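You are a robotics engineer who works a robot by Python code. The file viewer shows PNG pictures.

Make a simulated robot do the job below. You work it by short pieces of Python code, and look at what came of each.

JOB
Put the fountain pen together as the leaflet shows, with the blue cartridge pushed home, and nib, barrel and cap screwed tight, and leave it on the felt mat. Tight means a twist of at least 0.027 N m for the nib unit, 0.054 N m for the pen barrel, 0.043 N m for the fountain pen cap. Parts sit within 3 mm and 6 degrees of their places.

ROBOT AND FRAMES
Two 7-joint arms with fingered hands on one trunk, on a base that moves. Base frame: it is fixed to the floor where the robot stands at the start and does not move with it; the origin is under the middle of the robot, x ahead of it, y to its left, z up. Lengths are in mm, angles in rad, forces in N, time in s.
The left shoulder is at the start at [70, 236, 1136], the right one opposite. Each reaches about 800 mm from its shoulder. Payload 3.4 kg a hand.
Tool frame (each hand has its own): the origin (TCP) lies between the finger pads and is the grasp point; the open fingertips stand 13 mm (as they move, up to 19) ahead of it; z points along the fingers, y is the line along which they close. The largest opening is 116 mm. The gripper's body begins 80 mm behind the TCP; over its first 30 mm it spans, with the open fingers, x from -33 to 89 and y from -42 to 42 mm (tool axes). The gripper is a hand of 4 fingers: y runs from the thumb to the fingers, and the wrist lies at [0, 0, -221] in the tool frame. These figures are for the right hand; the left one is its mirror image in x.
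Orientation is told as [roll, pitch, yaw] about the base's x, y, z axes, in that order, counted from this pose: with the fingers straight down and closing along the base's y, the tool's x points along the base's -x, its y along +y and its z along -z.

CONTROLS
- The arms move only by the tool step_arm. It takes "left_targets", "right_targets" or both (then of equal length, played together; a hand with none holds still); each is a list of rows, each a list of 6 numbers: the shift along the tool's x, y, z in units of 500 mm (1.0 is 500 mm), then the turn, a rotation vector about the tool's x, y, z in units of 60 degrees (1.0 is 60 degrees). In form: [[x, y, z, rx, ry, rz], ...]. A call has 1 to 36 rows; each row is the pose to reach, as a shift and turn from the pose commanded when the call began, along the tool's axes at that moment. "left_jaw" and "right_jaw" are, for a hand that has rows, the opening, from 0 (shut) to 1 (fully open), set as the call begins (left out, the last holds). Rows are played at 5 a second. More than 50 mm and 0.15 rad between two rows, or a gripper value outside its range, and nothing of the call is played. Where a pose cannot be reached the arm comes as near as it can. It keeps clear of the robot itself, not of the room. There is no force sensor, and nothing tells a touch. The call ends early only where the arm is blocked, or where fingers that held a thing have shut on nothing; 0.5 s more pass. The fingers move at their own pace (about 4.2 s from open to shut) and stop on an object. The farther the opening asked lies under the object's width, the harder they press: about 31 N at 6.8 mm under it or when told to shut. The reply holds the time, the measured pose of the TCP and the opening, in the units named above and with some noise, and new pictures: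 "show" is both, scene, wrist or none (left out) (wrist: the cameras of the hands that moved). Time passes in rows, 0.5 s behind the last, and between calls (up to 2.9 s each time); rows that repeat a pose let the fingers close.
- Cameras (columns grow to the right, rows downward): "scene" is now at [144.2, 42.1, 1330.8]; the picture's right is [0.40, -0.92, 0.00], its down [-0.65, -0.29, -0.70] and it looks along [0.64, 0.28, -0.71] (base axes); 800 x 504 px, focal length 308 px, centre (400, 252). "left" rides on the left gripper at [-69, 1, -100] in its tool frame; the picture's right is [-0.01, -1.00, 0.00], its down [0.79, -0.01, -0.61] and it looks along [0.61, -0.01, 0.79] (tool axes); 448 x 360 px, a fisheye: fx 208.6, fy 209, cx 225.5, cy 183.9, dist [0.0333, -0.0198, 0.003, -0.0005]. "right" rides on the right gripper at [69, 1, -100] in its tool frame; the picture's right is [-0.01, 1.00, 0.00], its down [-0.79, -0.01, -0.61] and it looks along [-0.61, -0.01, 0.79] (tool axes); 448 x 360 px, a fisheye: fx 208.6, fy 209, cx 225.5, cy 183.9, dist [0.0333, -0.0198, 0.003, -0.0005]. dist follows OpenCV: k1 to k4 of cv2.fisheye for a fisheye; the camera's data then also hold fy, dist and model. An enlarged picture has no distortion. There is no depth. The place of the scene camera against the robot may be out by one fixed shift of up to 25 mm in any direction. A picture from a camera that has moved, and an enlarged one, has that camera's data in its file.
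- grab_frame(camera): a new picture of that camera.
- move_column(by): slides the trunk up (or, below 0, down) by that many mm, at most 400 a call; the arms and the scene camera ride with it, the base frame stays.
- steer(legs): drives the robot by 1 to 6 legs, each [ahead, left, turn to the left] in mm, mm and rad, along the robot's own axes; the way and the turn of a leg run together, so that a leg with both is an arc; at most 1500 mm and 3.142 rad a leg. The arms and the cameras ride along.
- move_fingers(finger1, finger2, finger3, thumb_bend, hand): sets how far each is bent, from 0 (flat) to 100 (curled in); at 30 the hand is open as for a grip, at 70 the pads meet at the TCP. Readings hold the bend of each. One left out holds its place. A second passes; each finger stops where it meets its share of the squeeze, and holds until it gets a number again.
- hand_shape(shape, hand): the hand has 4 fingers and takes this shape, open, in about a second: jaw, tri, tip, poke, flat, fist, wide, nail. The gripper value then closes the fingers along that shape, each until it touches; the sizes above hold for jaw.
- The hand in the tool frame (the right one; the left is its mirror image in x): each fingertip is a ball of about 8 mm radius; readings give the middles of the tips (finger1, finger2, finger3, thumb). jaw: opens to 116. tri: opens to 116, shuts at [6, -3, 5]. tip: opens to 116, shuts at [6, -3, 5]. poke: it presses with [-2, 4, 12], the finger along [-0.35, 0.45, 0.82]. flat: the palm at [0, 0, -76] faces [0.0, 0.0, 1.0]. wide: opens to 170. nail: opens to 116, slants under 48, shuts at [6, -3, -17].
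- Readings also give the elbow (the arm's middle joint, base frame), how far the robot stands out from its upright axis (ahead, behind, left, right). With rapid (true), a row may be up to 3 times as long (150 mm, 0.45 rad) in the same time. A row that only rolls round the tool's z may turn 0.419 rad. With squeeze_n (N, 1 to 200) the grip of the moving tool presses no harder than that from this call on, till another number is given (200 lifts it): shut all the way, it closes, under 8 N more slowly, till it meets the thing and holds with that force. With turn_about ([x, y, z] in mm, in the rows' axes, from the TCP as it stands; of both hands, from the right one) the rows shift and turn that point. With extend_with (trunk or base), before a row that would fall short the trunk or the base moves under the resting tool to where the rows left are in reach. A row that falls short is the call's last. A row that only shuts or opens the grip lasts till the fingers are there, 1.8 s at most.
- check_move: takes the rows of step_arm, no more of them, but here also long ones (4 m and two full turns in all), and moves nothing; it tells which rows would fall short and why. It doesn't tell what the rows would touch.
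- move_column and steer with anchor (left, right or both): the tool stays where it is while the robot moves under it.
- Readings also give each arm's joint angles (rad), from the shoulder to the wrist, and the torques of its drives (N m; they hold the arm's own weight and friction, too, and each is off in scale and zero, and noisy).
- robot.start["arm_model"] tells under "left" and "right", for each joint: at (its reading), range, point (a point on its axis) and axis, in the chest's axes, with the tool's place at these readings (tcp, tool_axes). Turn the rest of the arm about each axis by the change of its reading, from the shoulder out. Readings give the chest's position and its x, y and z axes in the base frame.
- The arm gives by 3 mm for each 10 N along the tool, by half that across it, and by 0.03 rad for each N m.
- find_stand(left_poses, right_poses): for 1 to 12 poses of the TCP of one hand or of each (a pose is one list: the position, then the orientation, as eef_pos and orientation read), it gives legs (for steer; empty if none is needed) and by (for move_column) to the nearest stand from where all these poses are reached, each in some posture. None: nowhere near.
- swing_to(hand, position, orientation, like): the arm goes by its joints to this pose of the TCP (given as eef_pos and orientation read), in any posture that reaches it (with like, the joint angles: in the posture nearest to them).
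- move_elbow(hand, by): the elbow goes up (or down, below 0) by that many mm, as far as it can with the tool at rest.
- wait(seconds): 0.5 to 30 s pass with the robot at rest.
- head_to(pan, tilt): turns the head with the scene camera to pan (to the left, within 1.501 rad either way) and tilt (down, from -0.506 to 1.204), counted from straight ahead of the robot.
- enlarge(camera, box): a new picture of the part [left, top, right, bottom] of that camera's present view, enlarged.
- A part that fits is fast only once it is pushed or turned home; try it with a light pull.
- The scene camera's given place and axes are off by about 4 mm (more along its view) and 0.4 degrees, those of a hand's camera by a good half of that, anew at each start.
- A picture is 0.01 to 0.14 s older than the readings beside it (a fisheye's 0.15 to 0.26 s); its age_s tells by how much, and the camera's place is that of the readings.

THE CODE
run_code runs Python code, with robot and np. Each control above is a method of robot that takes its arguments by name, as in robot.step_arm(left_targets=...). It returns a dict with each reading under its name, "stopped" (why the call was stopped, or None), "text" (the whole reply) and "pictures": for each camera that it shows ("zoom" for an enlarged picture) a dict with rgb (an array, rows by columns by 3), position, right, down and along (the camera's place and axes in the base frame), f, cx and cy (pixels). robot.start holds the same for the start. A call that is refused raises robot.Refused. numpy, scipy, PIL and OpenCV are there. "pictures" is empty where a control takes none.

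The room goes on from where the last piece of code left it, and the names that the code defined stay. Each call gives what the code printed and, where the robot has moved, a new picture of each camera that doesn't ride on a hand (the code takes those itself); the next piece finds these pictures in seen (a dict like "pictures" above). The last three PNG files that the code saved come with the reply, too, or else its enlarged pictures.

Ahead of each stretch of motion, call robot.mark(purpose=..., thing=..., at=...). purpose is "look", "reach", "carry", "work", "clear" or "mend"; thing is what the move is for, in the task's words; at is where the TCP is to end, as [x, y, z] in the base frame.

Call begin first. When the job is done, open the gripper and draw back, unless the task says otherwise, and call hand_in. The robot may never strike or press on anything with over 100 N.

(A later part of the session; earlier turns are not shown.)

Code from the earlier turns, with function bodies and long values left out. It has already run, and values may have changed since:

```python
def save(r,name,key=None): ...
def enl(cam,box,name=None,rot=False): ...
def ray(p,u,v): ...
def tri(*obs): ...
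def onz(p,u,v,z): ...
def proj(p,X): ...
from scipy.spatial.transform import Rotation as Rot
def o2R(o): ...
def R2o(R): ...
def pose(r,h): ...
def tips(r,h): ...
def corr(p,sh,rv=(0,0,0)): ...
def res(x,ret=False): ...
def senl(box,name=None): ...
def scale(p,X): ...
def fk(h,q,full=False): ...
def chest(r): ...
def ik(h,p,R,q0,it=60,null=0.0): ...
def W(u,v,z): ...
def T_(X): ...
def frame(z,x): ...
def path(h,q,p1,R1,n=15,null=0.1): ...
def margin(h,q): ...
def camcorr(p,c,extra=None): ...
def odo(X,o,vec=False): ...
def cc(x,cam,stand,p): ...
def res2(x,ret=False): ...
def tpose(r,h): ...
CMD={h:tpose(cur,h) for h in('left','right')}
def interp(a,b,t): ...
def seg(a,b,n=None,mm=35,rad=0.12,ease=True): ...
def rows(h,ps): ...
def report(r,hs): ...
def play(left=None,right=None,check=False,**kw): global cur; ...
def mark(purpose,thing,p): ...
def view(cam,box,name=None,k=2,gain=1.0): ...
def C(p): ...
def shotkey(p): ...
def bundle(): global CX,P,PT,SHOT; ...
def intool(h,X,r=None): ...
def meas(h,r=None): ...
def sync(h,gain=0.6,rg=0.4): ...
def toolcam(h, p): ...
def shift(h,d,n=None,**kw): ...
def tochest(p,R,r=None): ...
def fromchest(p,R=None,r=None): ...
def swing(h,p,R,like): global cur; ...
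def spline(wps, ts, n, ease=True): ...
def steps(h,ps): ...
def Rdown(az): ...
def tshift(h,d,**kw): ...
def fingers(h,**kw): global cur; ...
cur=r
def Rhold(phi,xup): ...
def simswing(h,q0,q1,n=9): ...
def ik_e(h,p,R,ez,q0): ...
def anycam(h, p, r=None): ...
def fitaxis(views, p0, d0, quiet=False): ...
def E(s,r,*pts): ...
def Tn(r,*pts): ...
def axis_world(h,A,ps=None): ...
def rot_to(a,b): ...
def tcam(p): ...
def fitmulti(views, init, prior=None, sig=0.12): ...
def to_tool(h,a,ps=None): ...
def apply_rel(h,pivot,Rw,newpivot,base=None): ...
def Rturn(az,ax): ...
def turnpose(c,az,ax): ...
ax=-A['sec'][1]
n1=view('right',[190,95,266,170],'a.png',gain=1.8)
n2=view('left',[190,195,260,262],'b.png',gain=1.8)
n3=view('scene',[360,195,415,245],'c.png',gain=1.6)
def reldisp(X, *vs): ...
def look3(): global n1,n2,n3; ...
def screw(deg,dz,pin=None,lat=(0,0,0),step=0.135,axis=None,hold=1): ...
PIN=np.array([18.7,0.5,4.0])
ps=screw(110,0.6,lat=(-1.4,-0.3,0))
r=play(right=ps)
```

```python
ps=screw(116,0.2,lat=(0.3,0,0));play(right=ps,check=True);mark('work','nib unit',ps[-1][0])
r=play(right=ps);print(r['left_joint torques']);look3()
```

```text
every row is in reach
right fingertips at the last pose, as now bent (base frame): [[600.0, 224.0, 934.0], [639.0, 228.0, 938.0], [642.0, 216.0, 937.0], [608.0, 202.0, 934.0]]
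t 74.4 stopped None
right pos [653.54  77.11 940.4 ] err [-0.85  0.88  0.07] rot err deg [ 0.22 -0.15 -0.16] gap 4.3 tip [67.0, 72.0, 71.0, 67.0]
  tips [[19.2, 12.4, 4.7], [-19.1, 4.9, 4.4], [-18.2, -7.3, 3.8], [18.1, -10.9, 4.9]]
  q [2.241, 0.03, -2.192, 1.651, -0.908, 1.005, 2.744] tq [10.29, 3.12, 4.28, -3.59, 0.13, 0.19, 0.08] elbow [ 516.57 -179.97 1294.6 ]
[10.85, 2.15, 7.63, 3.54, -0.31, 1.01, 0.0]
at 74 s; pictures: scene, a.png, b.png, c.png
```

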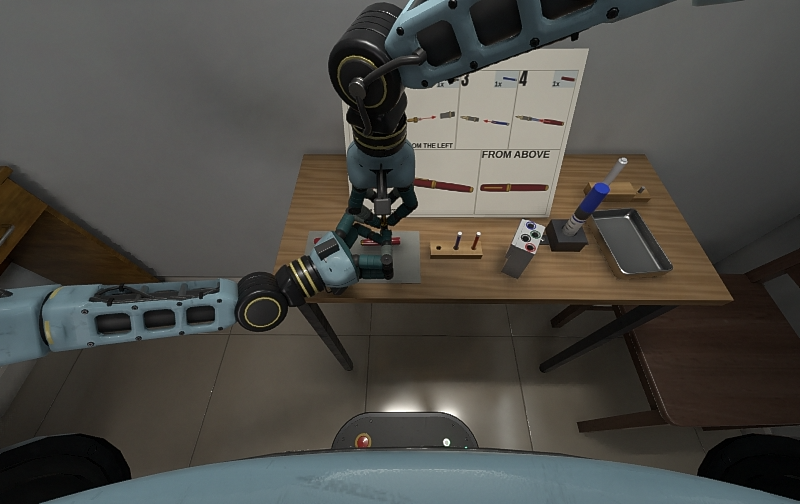

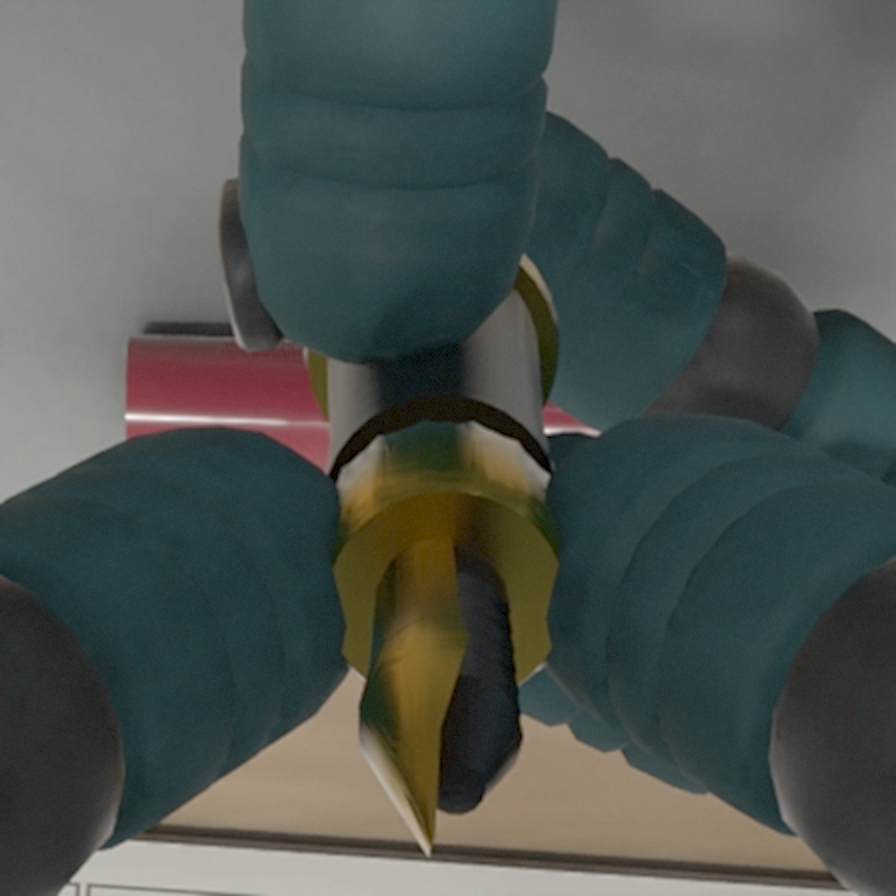

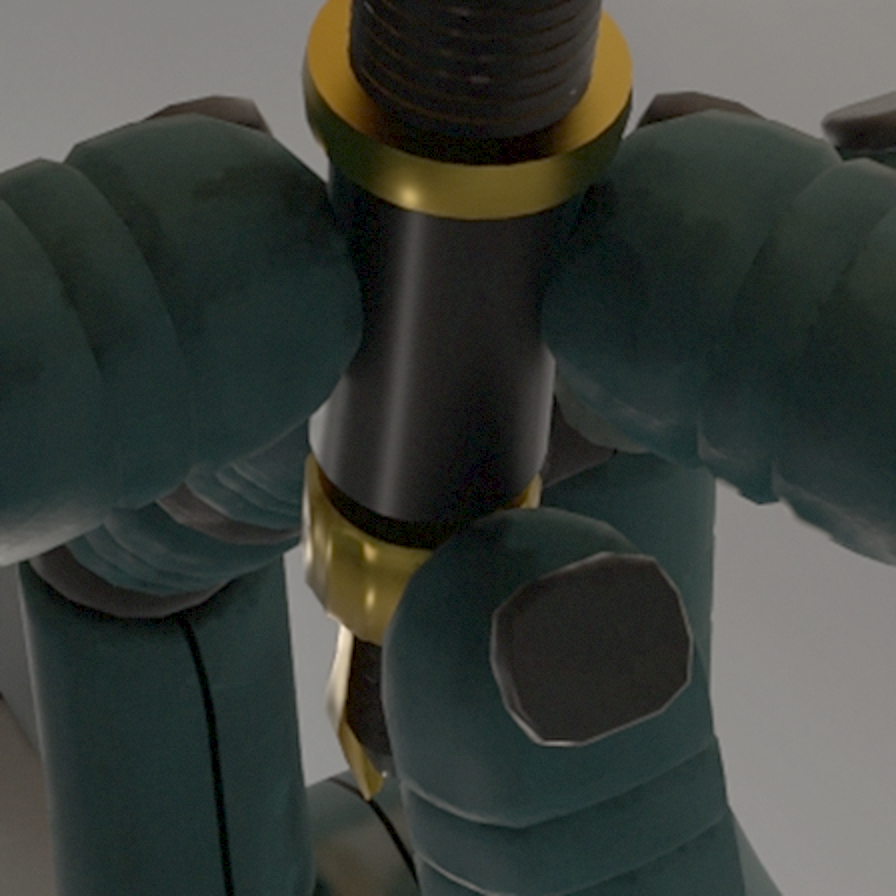

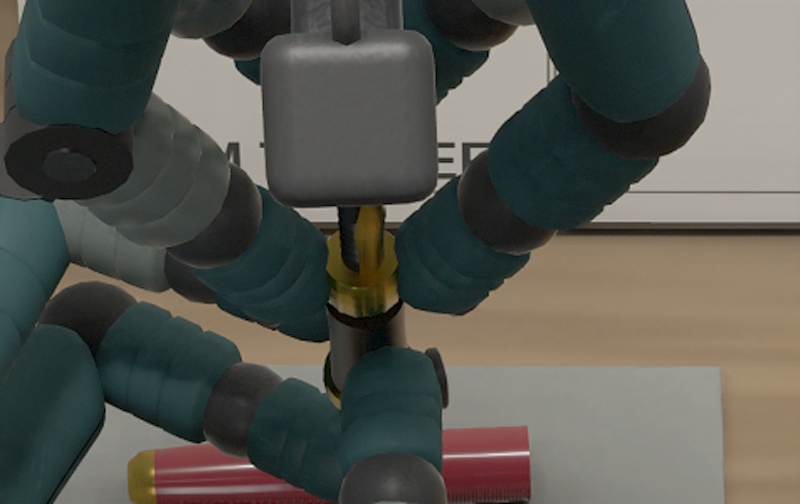

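```python
ps=shift('right',[1.5,0.7,1.5],n=1)
r=play(right=ps*2)
r=play(left=[CMD['left']]*2,left_jaw=0,squeeze_n=14);print(r['right_finger_gap'],r['right_fingertips']);look3()
```

```text
t 74.9 stopped None
right pos [655.35  75.57 940.3 ] err [-0.55 -1.35 -1.53] rot err deg [ 0.33 -0.09 -0.15] gap 4.3 tip [67.0, 72.0, 71.0, 67.0]
  tips [[19.2, 12.4, 4.7], [-19.1, 4.9, 4.4], [-18.2, -7.3, 3.8], [18.1, -10.9, 4.9]]
  q [2.239, 0.03, -2.19, 1.646, -0.906, 1.009, 2.738] tq [9.98, 4.02, 4.65, -4.24, -0.02, 0.08, 0.0] elbow [ 515.87 -178.07 1291.3 ]
t 76.0 stopped None
left pos [644.94  62.13 896.5 ] err [1.22 0.55 0.  ] rot err deg [-0.15 -0.05 -0.01] gap 2.2 nail [76.0, 73.0, 72.0, 54.0]
  tips [[-19.5, 7.0, -17.7], [19.2, 11.1, -18.6], [19.1, -12.9, -16.2], [-17.9, -7.2, -17.3]]
  q [0.955, 1.035, -1.773, 2.115, 1.47, 0.492, -2.117] tq [9.71, 1.64, 7.27, 3.92, -0.32, 0.81, -0.1] elbow [ 419.81  497.79 1038.2 ]
4.2 [[19.2, 12.4, 4.7], [-19.1, 4.9, 4.4], [-18.2, -7.3, 3.8], [18.1, -10.9, 4.9]]
at 76 s; pictures: scene, a.png, b.png, c.png
```

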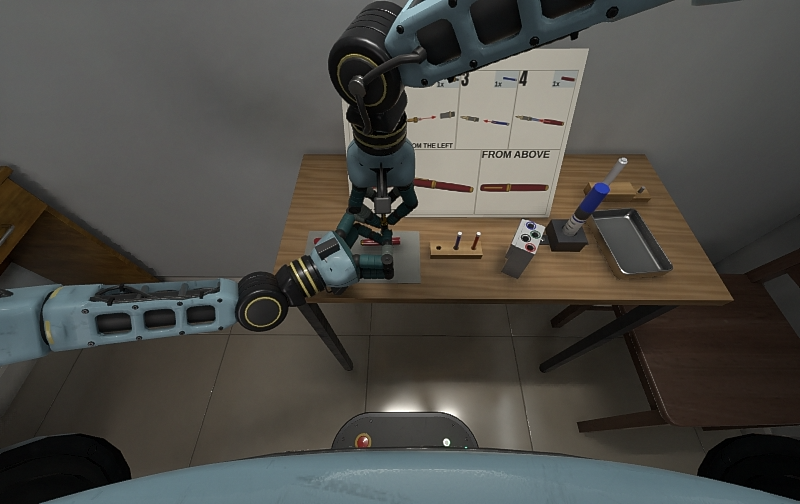

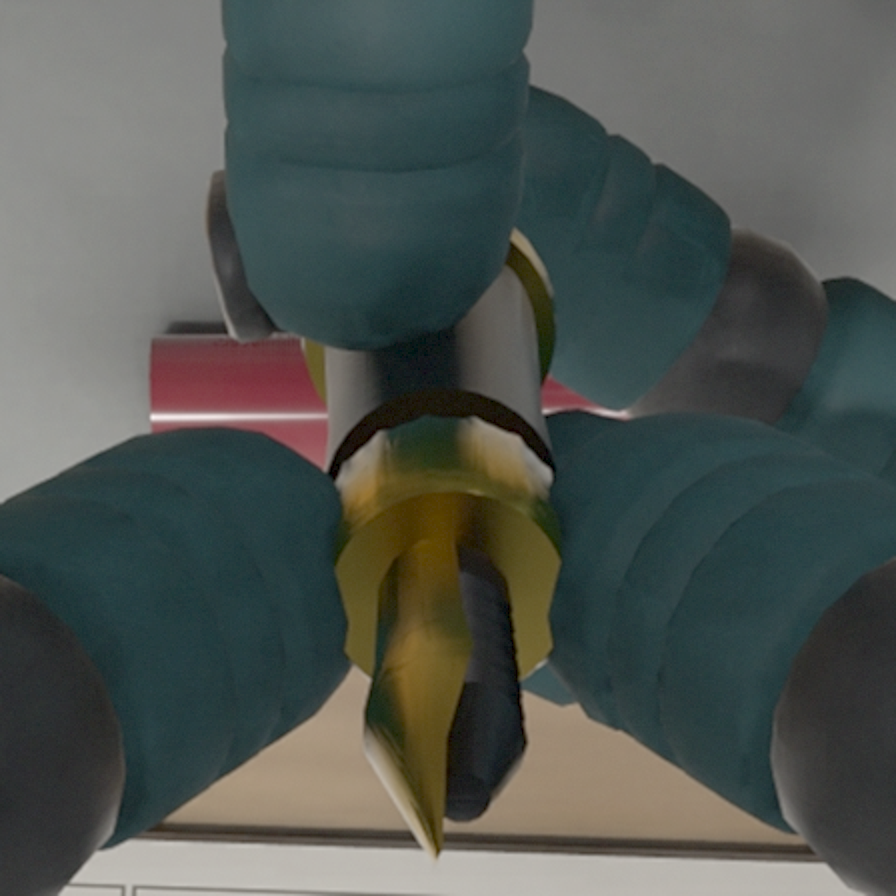

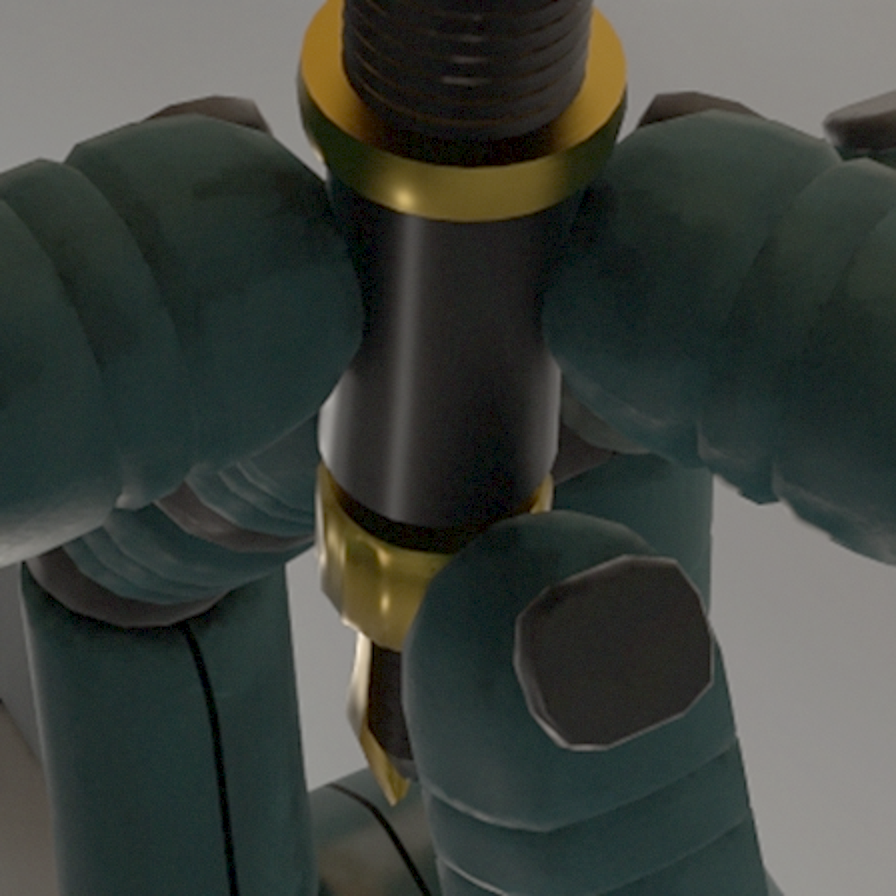

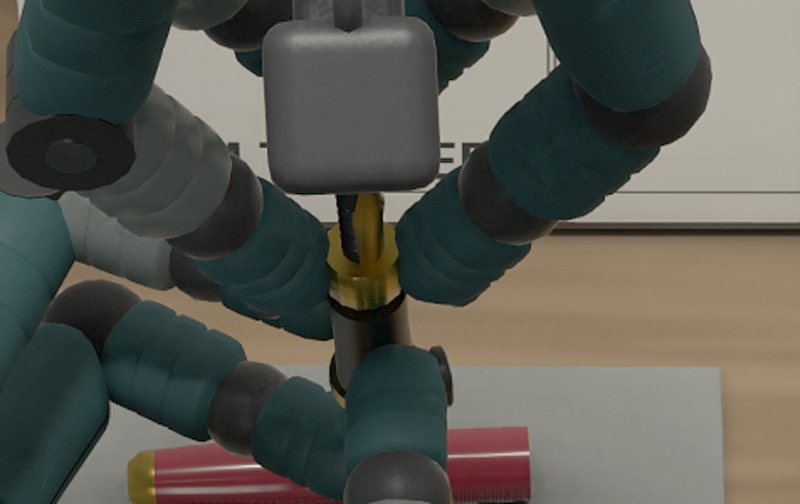

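```python
ps=[CMD['right']]*2+screw(-328,-0.3,step=0.25,lat=(0.3,0,0));print(len(ps),steps('right',ps));play(right=ps,check=True)
mark('reach','nib unit',ps[-1][0])
r=play(right=ps,right_jaw=21/116,rapid=True);print(r['left_joint torques'],r['left_fingertips']);look3()
```

```text
26 (np.float64(4.5), 0.249)
right hand would fall short: row 15, 16, 17, 18, 19, 20, 21, 22, 23, 24, 25 (row 15: the arm would meet the robot's body; short by 2.0 mm and 2.461 rad; another posture of the arm reaches the last pose; with extend_with the robot looks for a place from which the rows are in reach)
right fingertips at the last pose, as now bent (base frame): [[608.0, 225.0, 936.0], [643.0, 208.0, 939.0], [640.0, 197.0, 939.0], [603.0, 203.0, 935.0]]
t 82.1 stopped None
right pos [653.67  66.32 942.2 ] err [-0.16 -0.8   0.22] rot err deg [0.1  0.06 0.16] gap 22.2 tip [63.0, 63.0, 63.0, 62.0]
  tips [[19.0, 17.6, 4.4], [-19.4, 17.9, 3.5], [-19.5, -17.7, 3.7], [18.5, -19.2, 4.7]]
  q [1.752, 0.215, -1.674, 1.635, -1.463, 1.504, -2.813] tq [11.39, 2.24, 6.1, -1.87, -0.19, -0.03, -0.01] elbow [ 557.01 -225.68 1182.  ]
[9.56, 2.24, 6.27, 3.41, -0.32, 0.64, -0.04] [[-19.5, 7.0, -17.7], [19.2, 11.1, -18.6], [19.1, -12.9, -16.2], [-17.9, -7.2, -17.3]]
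at 82 s; pictures: scene, a.png, b.png, c.png
```

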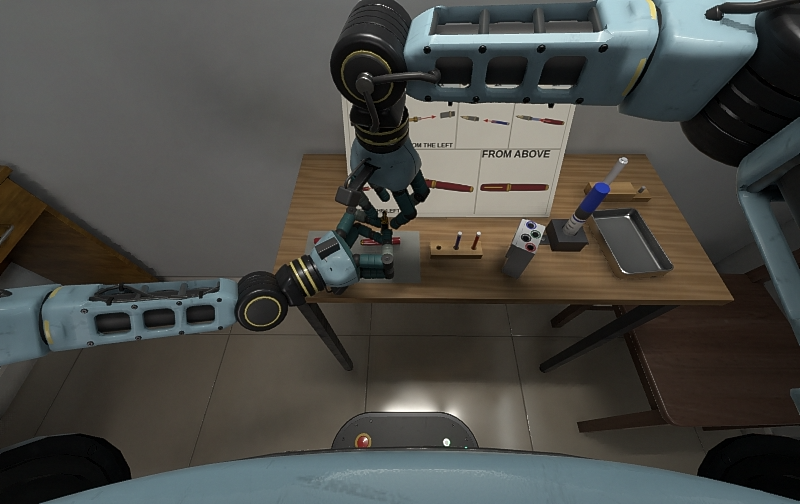

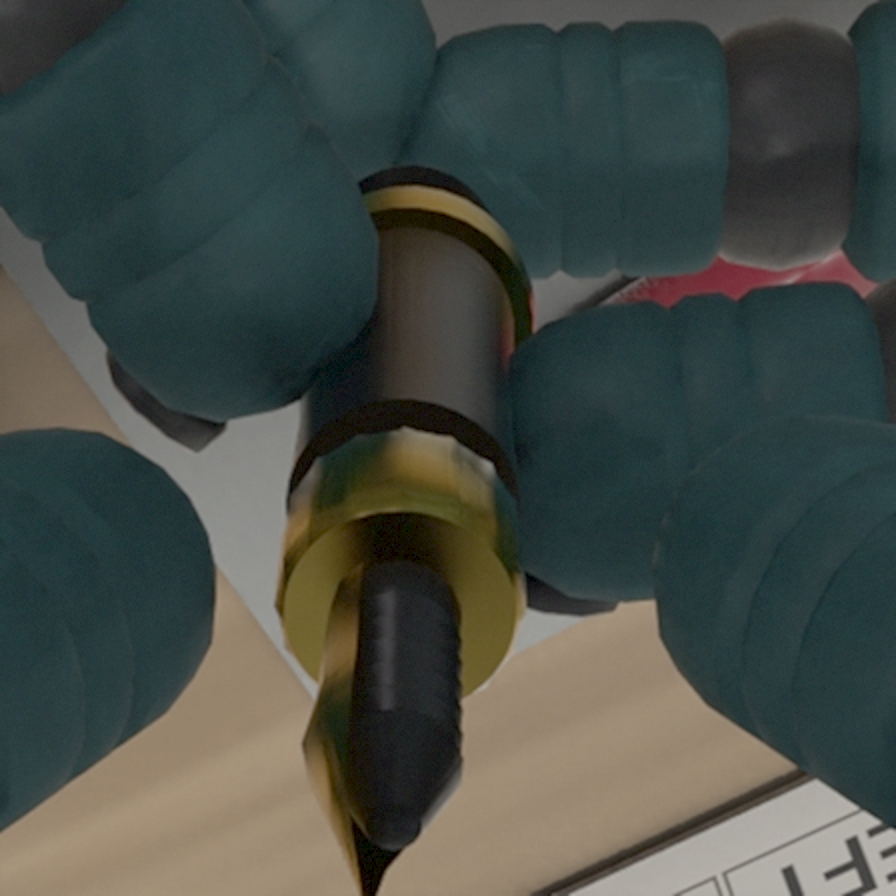

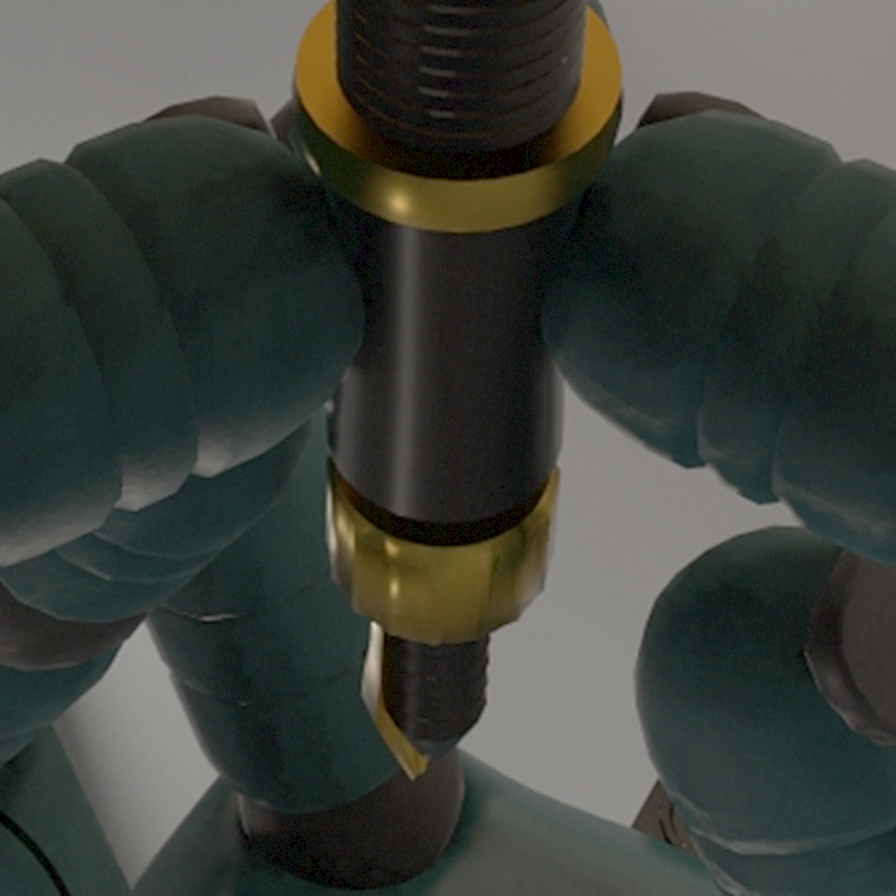

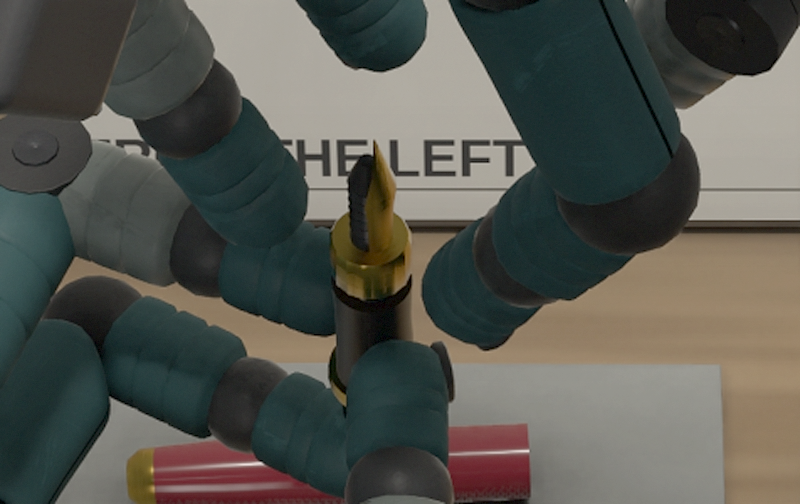

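```python
_rows=rows
def rows(h,ps,unwrap=False):
    out=_rows(h,ps)
    if unwrap:
        prev=np.zeros(3)
        for o in out:
            v=np.array(o[3:]);n=np.linalg.norm(v)
            if n>1e-6: v=min((v+k*6*v/n for k in(-1,0,1)),key=lambda w:np.linalg.norm(w-prev))
            o[3:]=[float(a) for a in v];prev=v
    return out
def ok(left=None,right=None):
    a={}
    if left and right:
        n=max(len(left),len(right));left=left+[left[-1]]*(n-len(left));right=right+[right[-1]]*(n-len(right))
    if left: a['left_targets']=rows('left',left,True)
    if right: a['right_targets']=rows('right',right,True)
    t=robot.check_move(**a)['text'];good='every row is in reach' in t
    if not good: print(t)
    return good
cR_,cL_,cS_=tcam(n1),tcam(n2),tcam(n3)
top,e=tri((cR_,401,611),(cS_,372,239));print(top,e)
mid,f_=reldisp(top,(cR_,(401,611),(436,585)),(cS_,(372,239),(364.5,240)));mt=tpose(cur,'right')[1].T@mid;print(mid,f_,mt)
tc=toolcam('right',n1)
for z in (3,4,5): print(z,onz(tc,401,611,z),np.linalg.norm(onz(tc,276,600,z)-onz(tc,526,600,z)))
```

```text
[639.27  72.67 934.3 ] [0.04, 0.04]
[ 0.88  1.5  -1.9 ] [-0.08  0.41 -0.25  0.35] [0.04 1.72 1.92]
3 [17.95 -1.56  3.  ] 12.241607929559343
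4 [17.45 -1.57  4.  ] 12.360623445523261
5 [16.96 -1.58  5.  ] 12.479638961487183
at 82 s; pictures: none, as the robot has not moved
```

```python
ps=tshift('right',[-0.3,-1.9,-0.7],n=1);mark('reach','nib unit',ps[-1][0])
r=play(right=ps*4,right_jaw=0,squeeze_n=14)
n0=view('right',[190,95,266,170],'d.png',gain=1.8)
ps=screw(165,0.6,lat=(-1.0,-0.3,0));mark('work','nib unit',ps[-1][0])
if ok(right=ps): r=play(right=ps)
print(r['left_joint torques']);look3()
```

```text
t 83.5 stopped None
right pos [651.93  64.96 942.8 ] err [-1.23 -0.34  0.12] rot err deg [ 0.15  0.03 -0.01] gap 3.8 tip [66.0, 70.0, 70.0, 68.0]
  tips [[18.6, 14.5, 4.8], [-19.2, 7.1, 3.5], [-18.9, -6.7, 3.8], [18.3, -10.8, 5.2]]
  q [1.754, 0.223, -1.674, 1.649, -1.461, 1.506, -2.806] tq [11.59, 1.97, 6.62, -1.73, -0.18, 0.03, 0.05] elbow [ 558.58 -231.46 1180.5 ]
t 88.4 stopped None
right pos [619.23  79.51 942.6 ] err [ 0.72  0.86 -0.19] rot err deg [-0.05 -0.21 -0.16] gap 4.5 tip [67.0, 71.0, 72.0, 68.0]
  tips [[18.4, 13.5, 3.9], [-18.9, 5.1, 2.7], [-19.0, -4.9, 3.3], [18.4, -8.8, 3.8]]
  q [1.887, 0.192, -1.817, 1.641, -1.171, 1.356, 0.023] tq [12.12, 2.12, 6.03, -2.03, 0.1, 0.15, 0.03] elbow [ 553.16 -217.74 1214.9 ]
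[9.55, 2.61, 6.21, 2.88, -0.29, 0.71, 0.0]
at 89 s; pictures: scene, a.png, b.png, c.png
```

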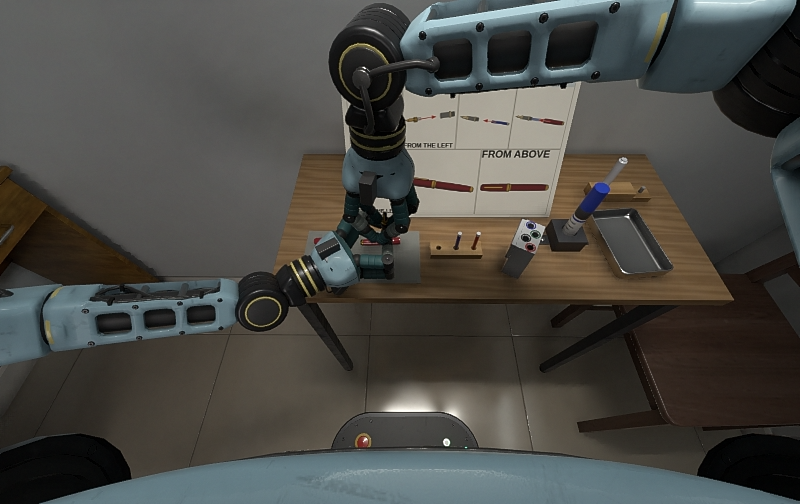

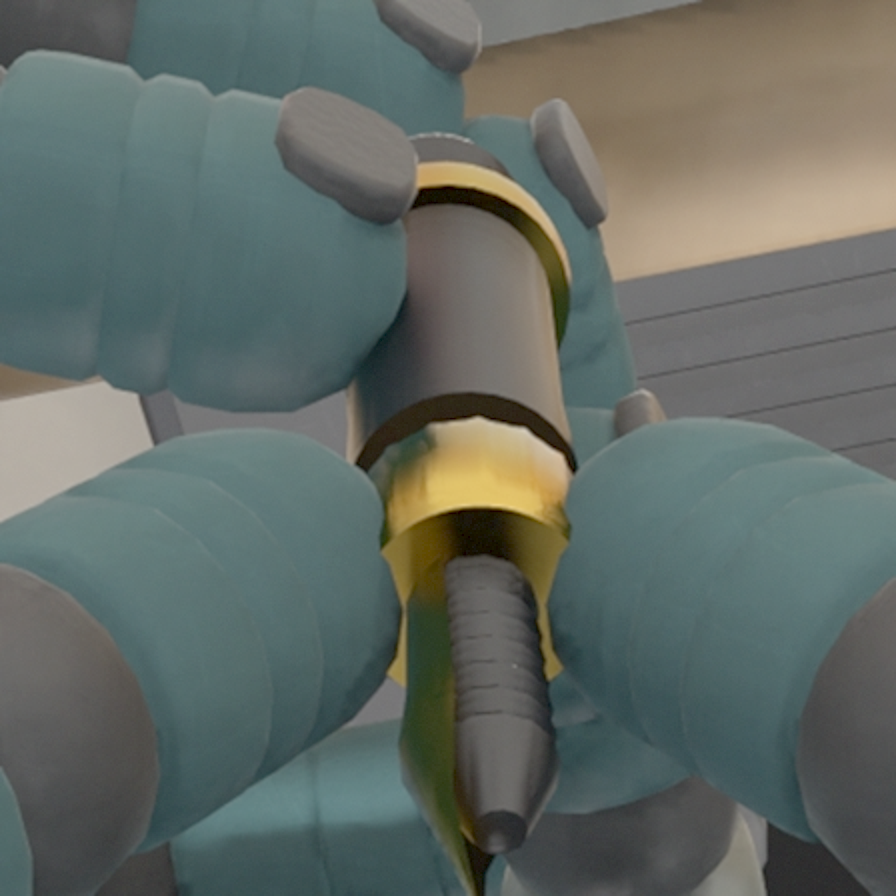

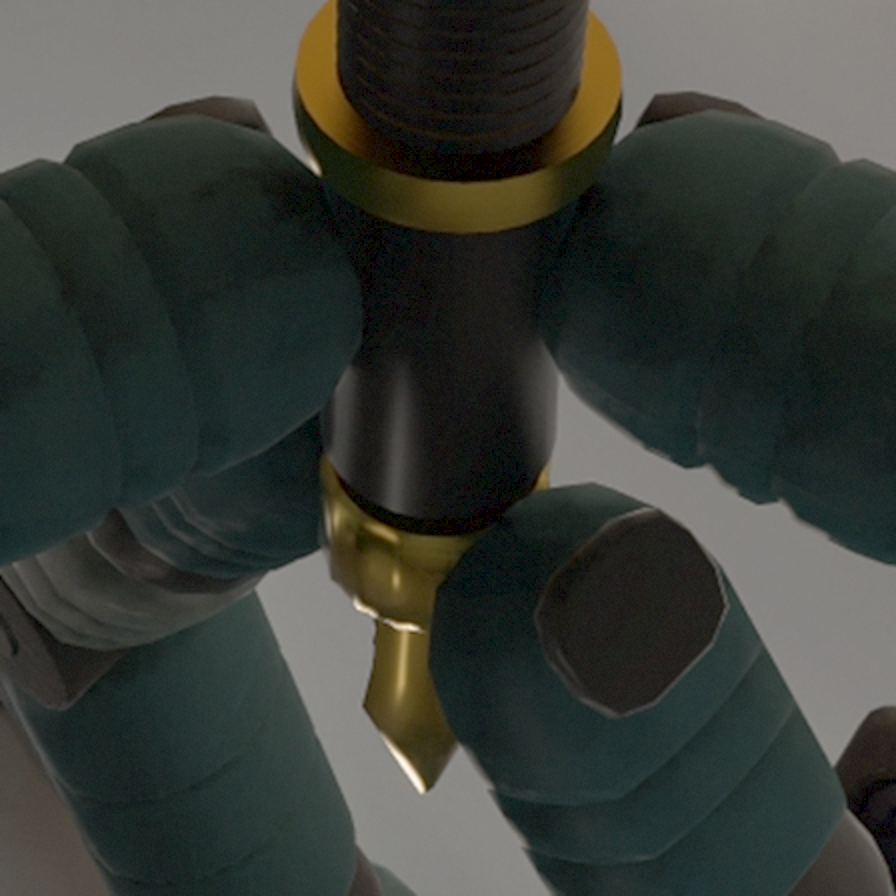

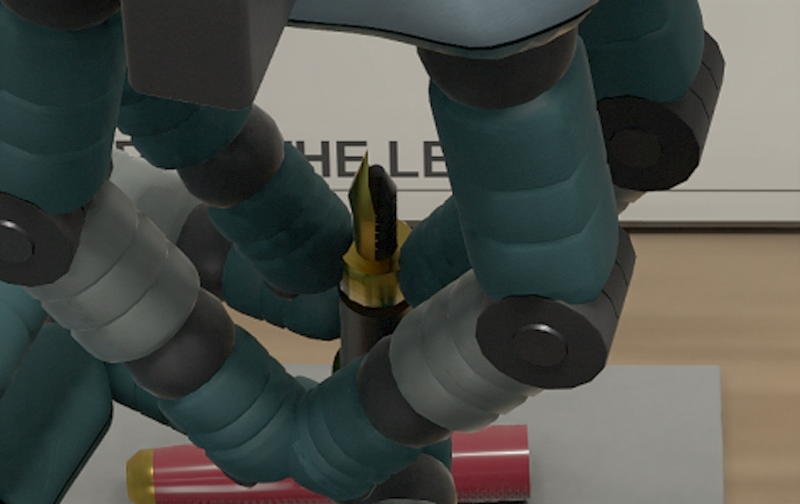

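```python
ps=screw(167,0.0,lat=(1.3,0.4,0),pin=np.array([18.3,2.1,4]));mark('work','nib unit',ps[-1][0])
if ok(right=ps): r=play(right=ps)
print(r['left_joint torques']);look3()
```

```text
t 93.4 stopped None
right pos [652.79  71.03 941.7 ] err [-1.9   0.14 -0.46] rot err deg [ 0.2  -0.19  0.  ] gap 4.0 tip [68.0, 71.0, 72.0, 69.0]
  tips [[18.9, 11.5, 4.2], [-18.9, 5.1, 2.7], [-19.0, -4.9, 3.3], [18.2, -9.8, 5.5]]
  q [2.251, 0.042, -2.194, 1.663, -0.908, 1.012, 2.806] tq [11.41, 4.48, 4.54, -4.3, 0.0, 0.16, 0.05] elbow [ 515.63 -183.24 1293.  ]
[8.86, 2.55, 5.88, 2.77, -0.12, 0.52, -0.08]
at 93 s; pictures: scene, a.png, b.png, c.png
```

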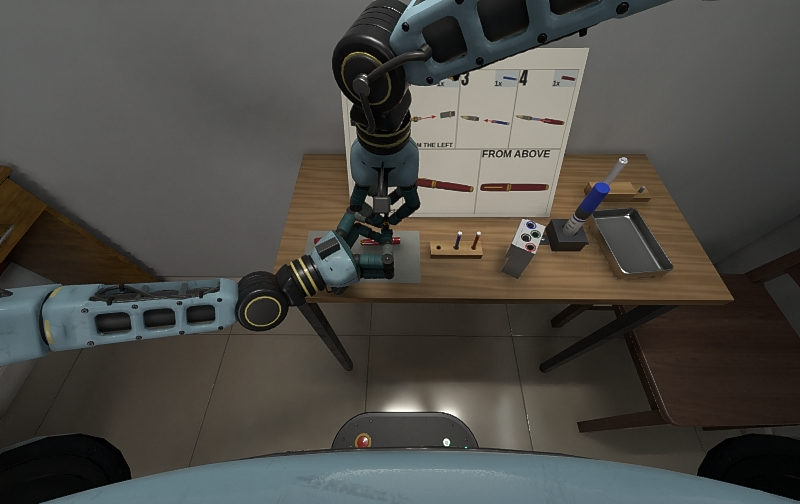

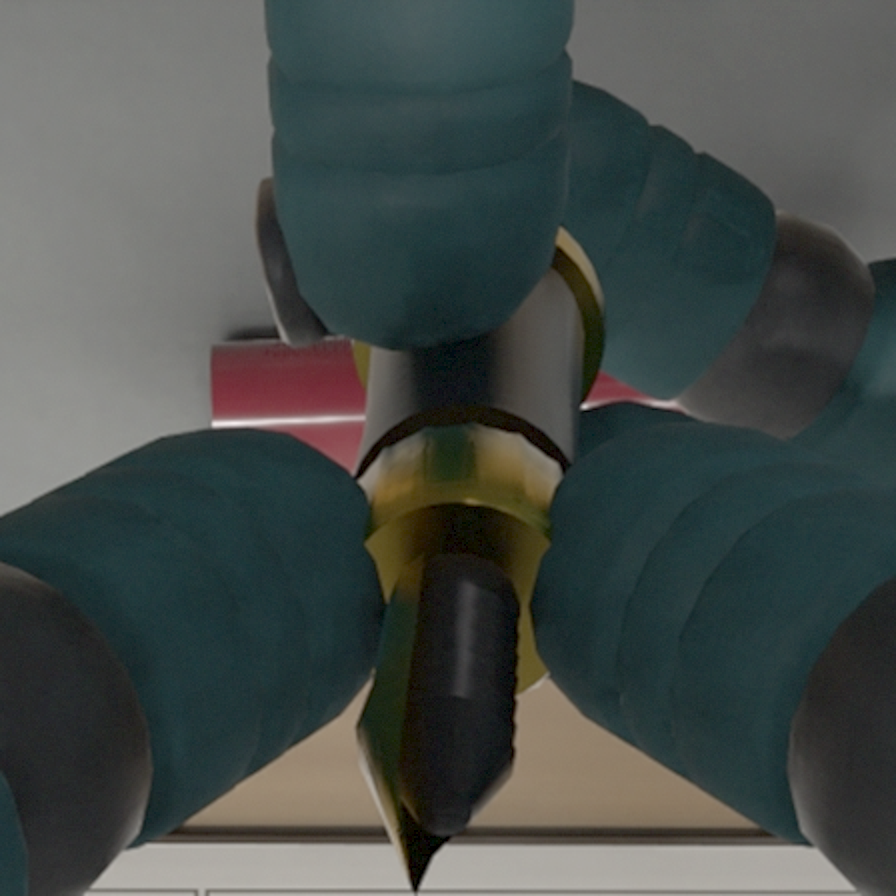

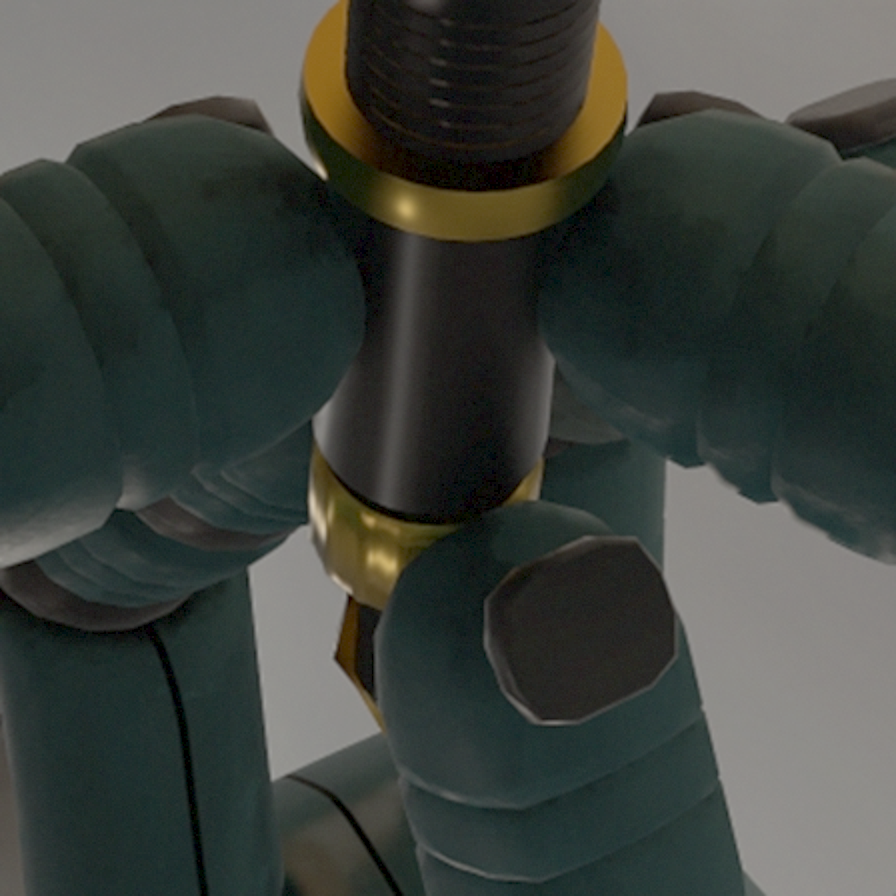

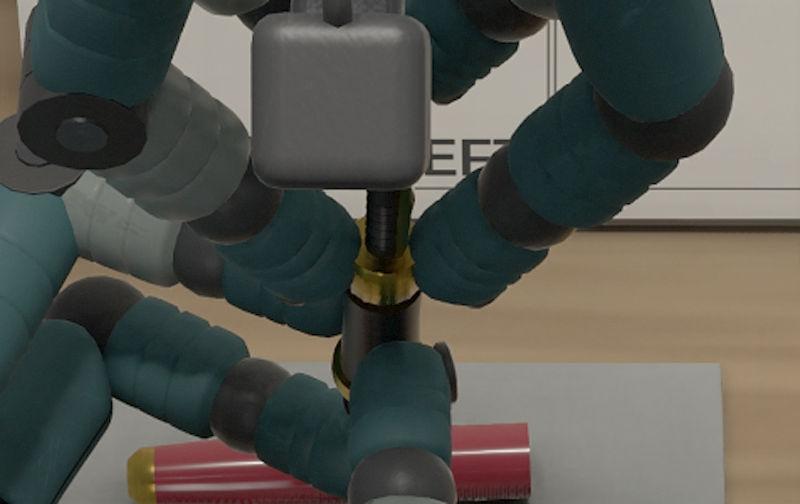

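```python
ps=[CMD['left']]*2+tshift('left',[-2.0,0,2.5],n=1);mark('reach','grip section',ps[-1][0])
r=play(left=ps+ps[-1:],left_jaw=22/116)
print(r['right_fingertips']);look3()
l1=view('left',[180,150,272,242],'d.png',gain=1.8)
```

```text
t 95.0 stopped None
left pos [645.44  58.43 894.5 ] err [ 0.36 -1.05  0.  ] rot err deg [-0.04  0.01  0.04] gap 21.8 nail [68.0, 67.0, 67.0, 48.0]
  tips [[-18.9, 18.5, -16.8], [19.3, 18.4, -18.7], [18.7, -18.3, -16.5], [-19.1, -19.8, -16.8]]
  q [0.951, 1.023, -1.768, 2.112, 1.485, 0.489, -2.129] tq [9.03, 1.89, 6.48, 3.18, -0.23, 0.59, -0.12] elbow [ 420.48  497.12 1034.1 ]
[[18.9, 11.5, 4.2], [-18.9, 5.1, 2.7], [-19.0, -4.9, 3.3], [18.2, -9.8, 5.5]]
at 95 s; pictures: scene, b.png, c.png, d.png
```

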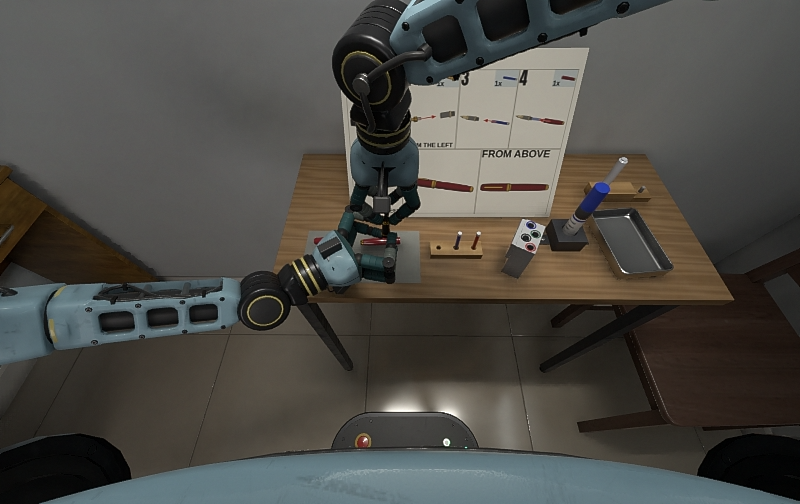

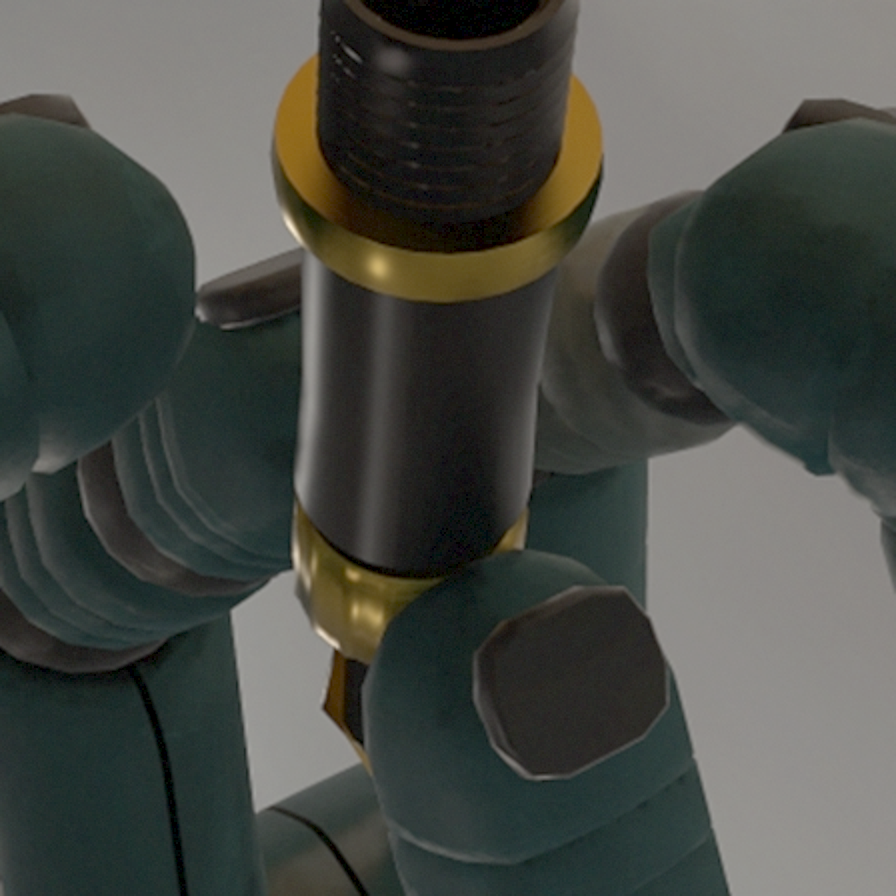

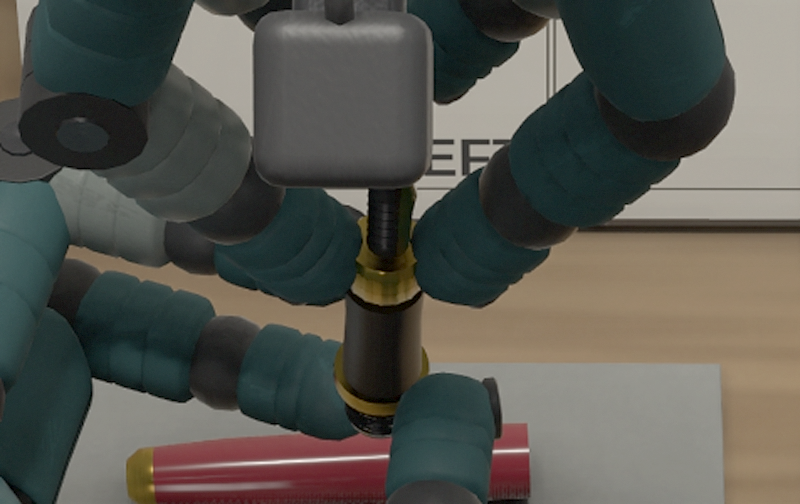

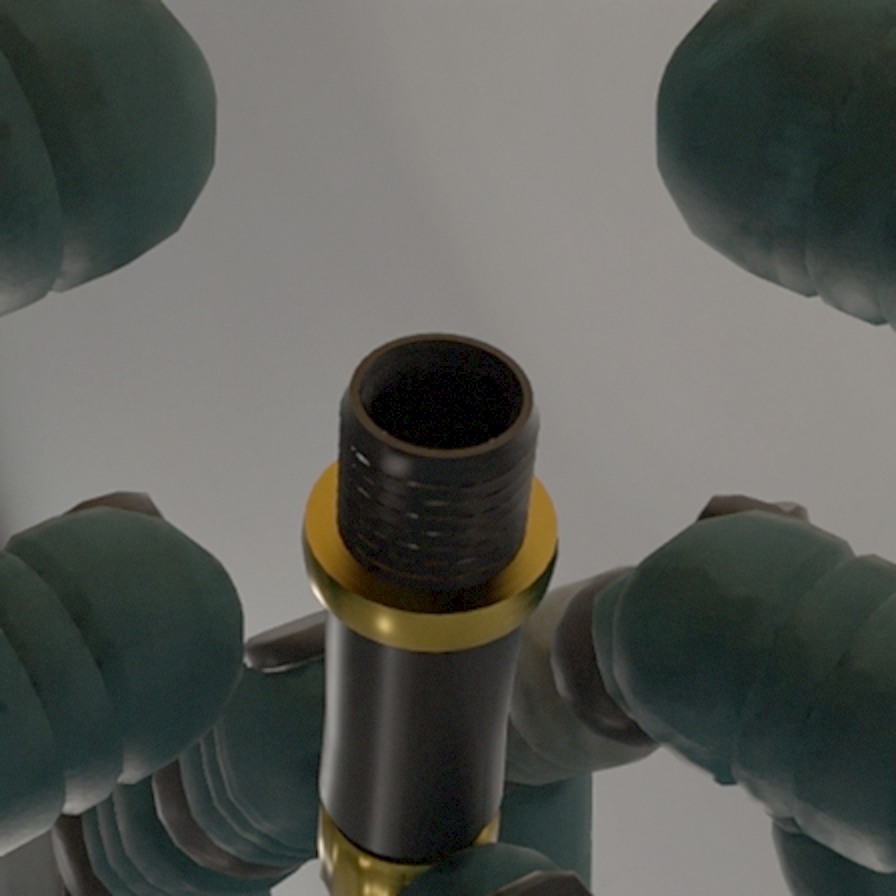

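```python
n1=view('right',[185,75,271,165],'a.png',gain=2.0)
n3=view('scene',[368,212,404,250],'c.png',gain=2.0)
```

```text
at 95 s; pictures: a.png, c.png
```

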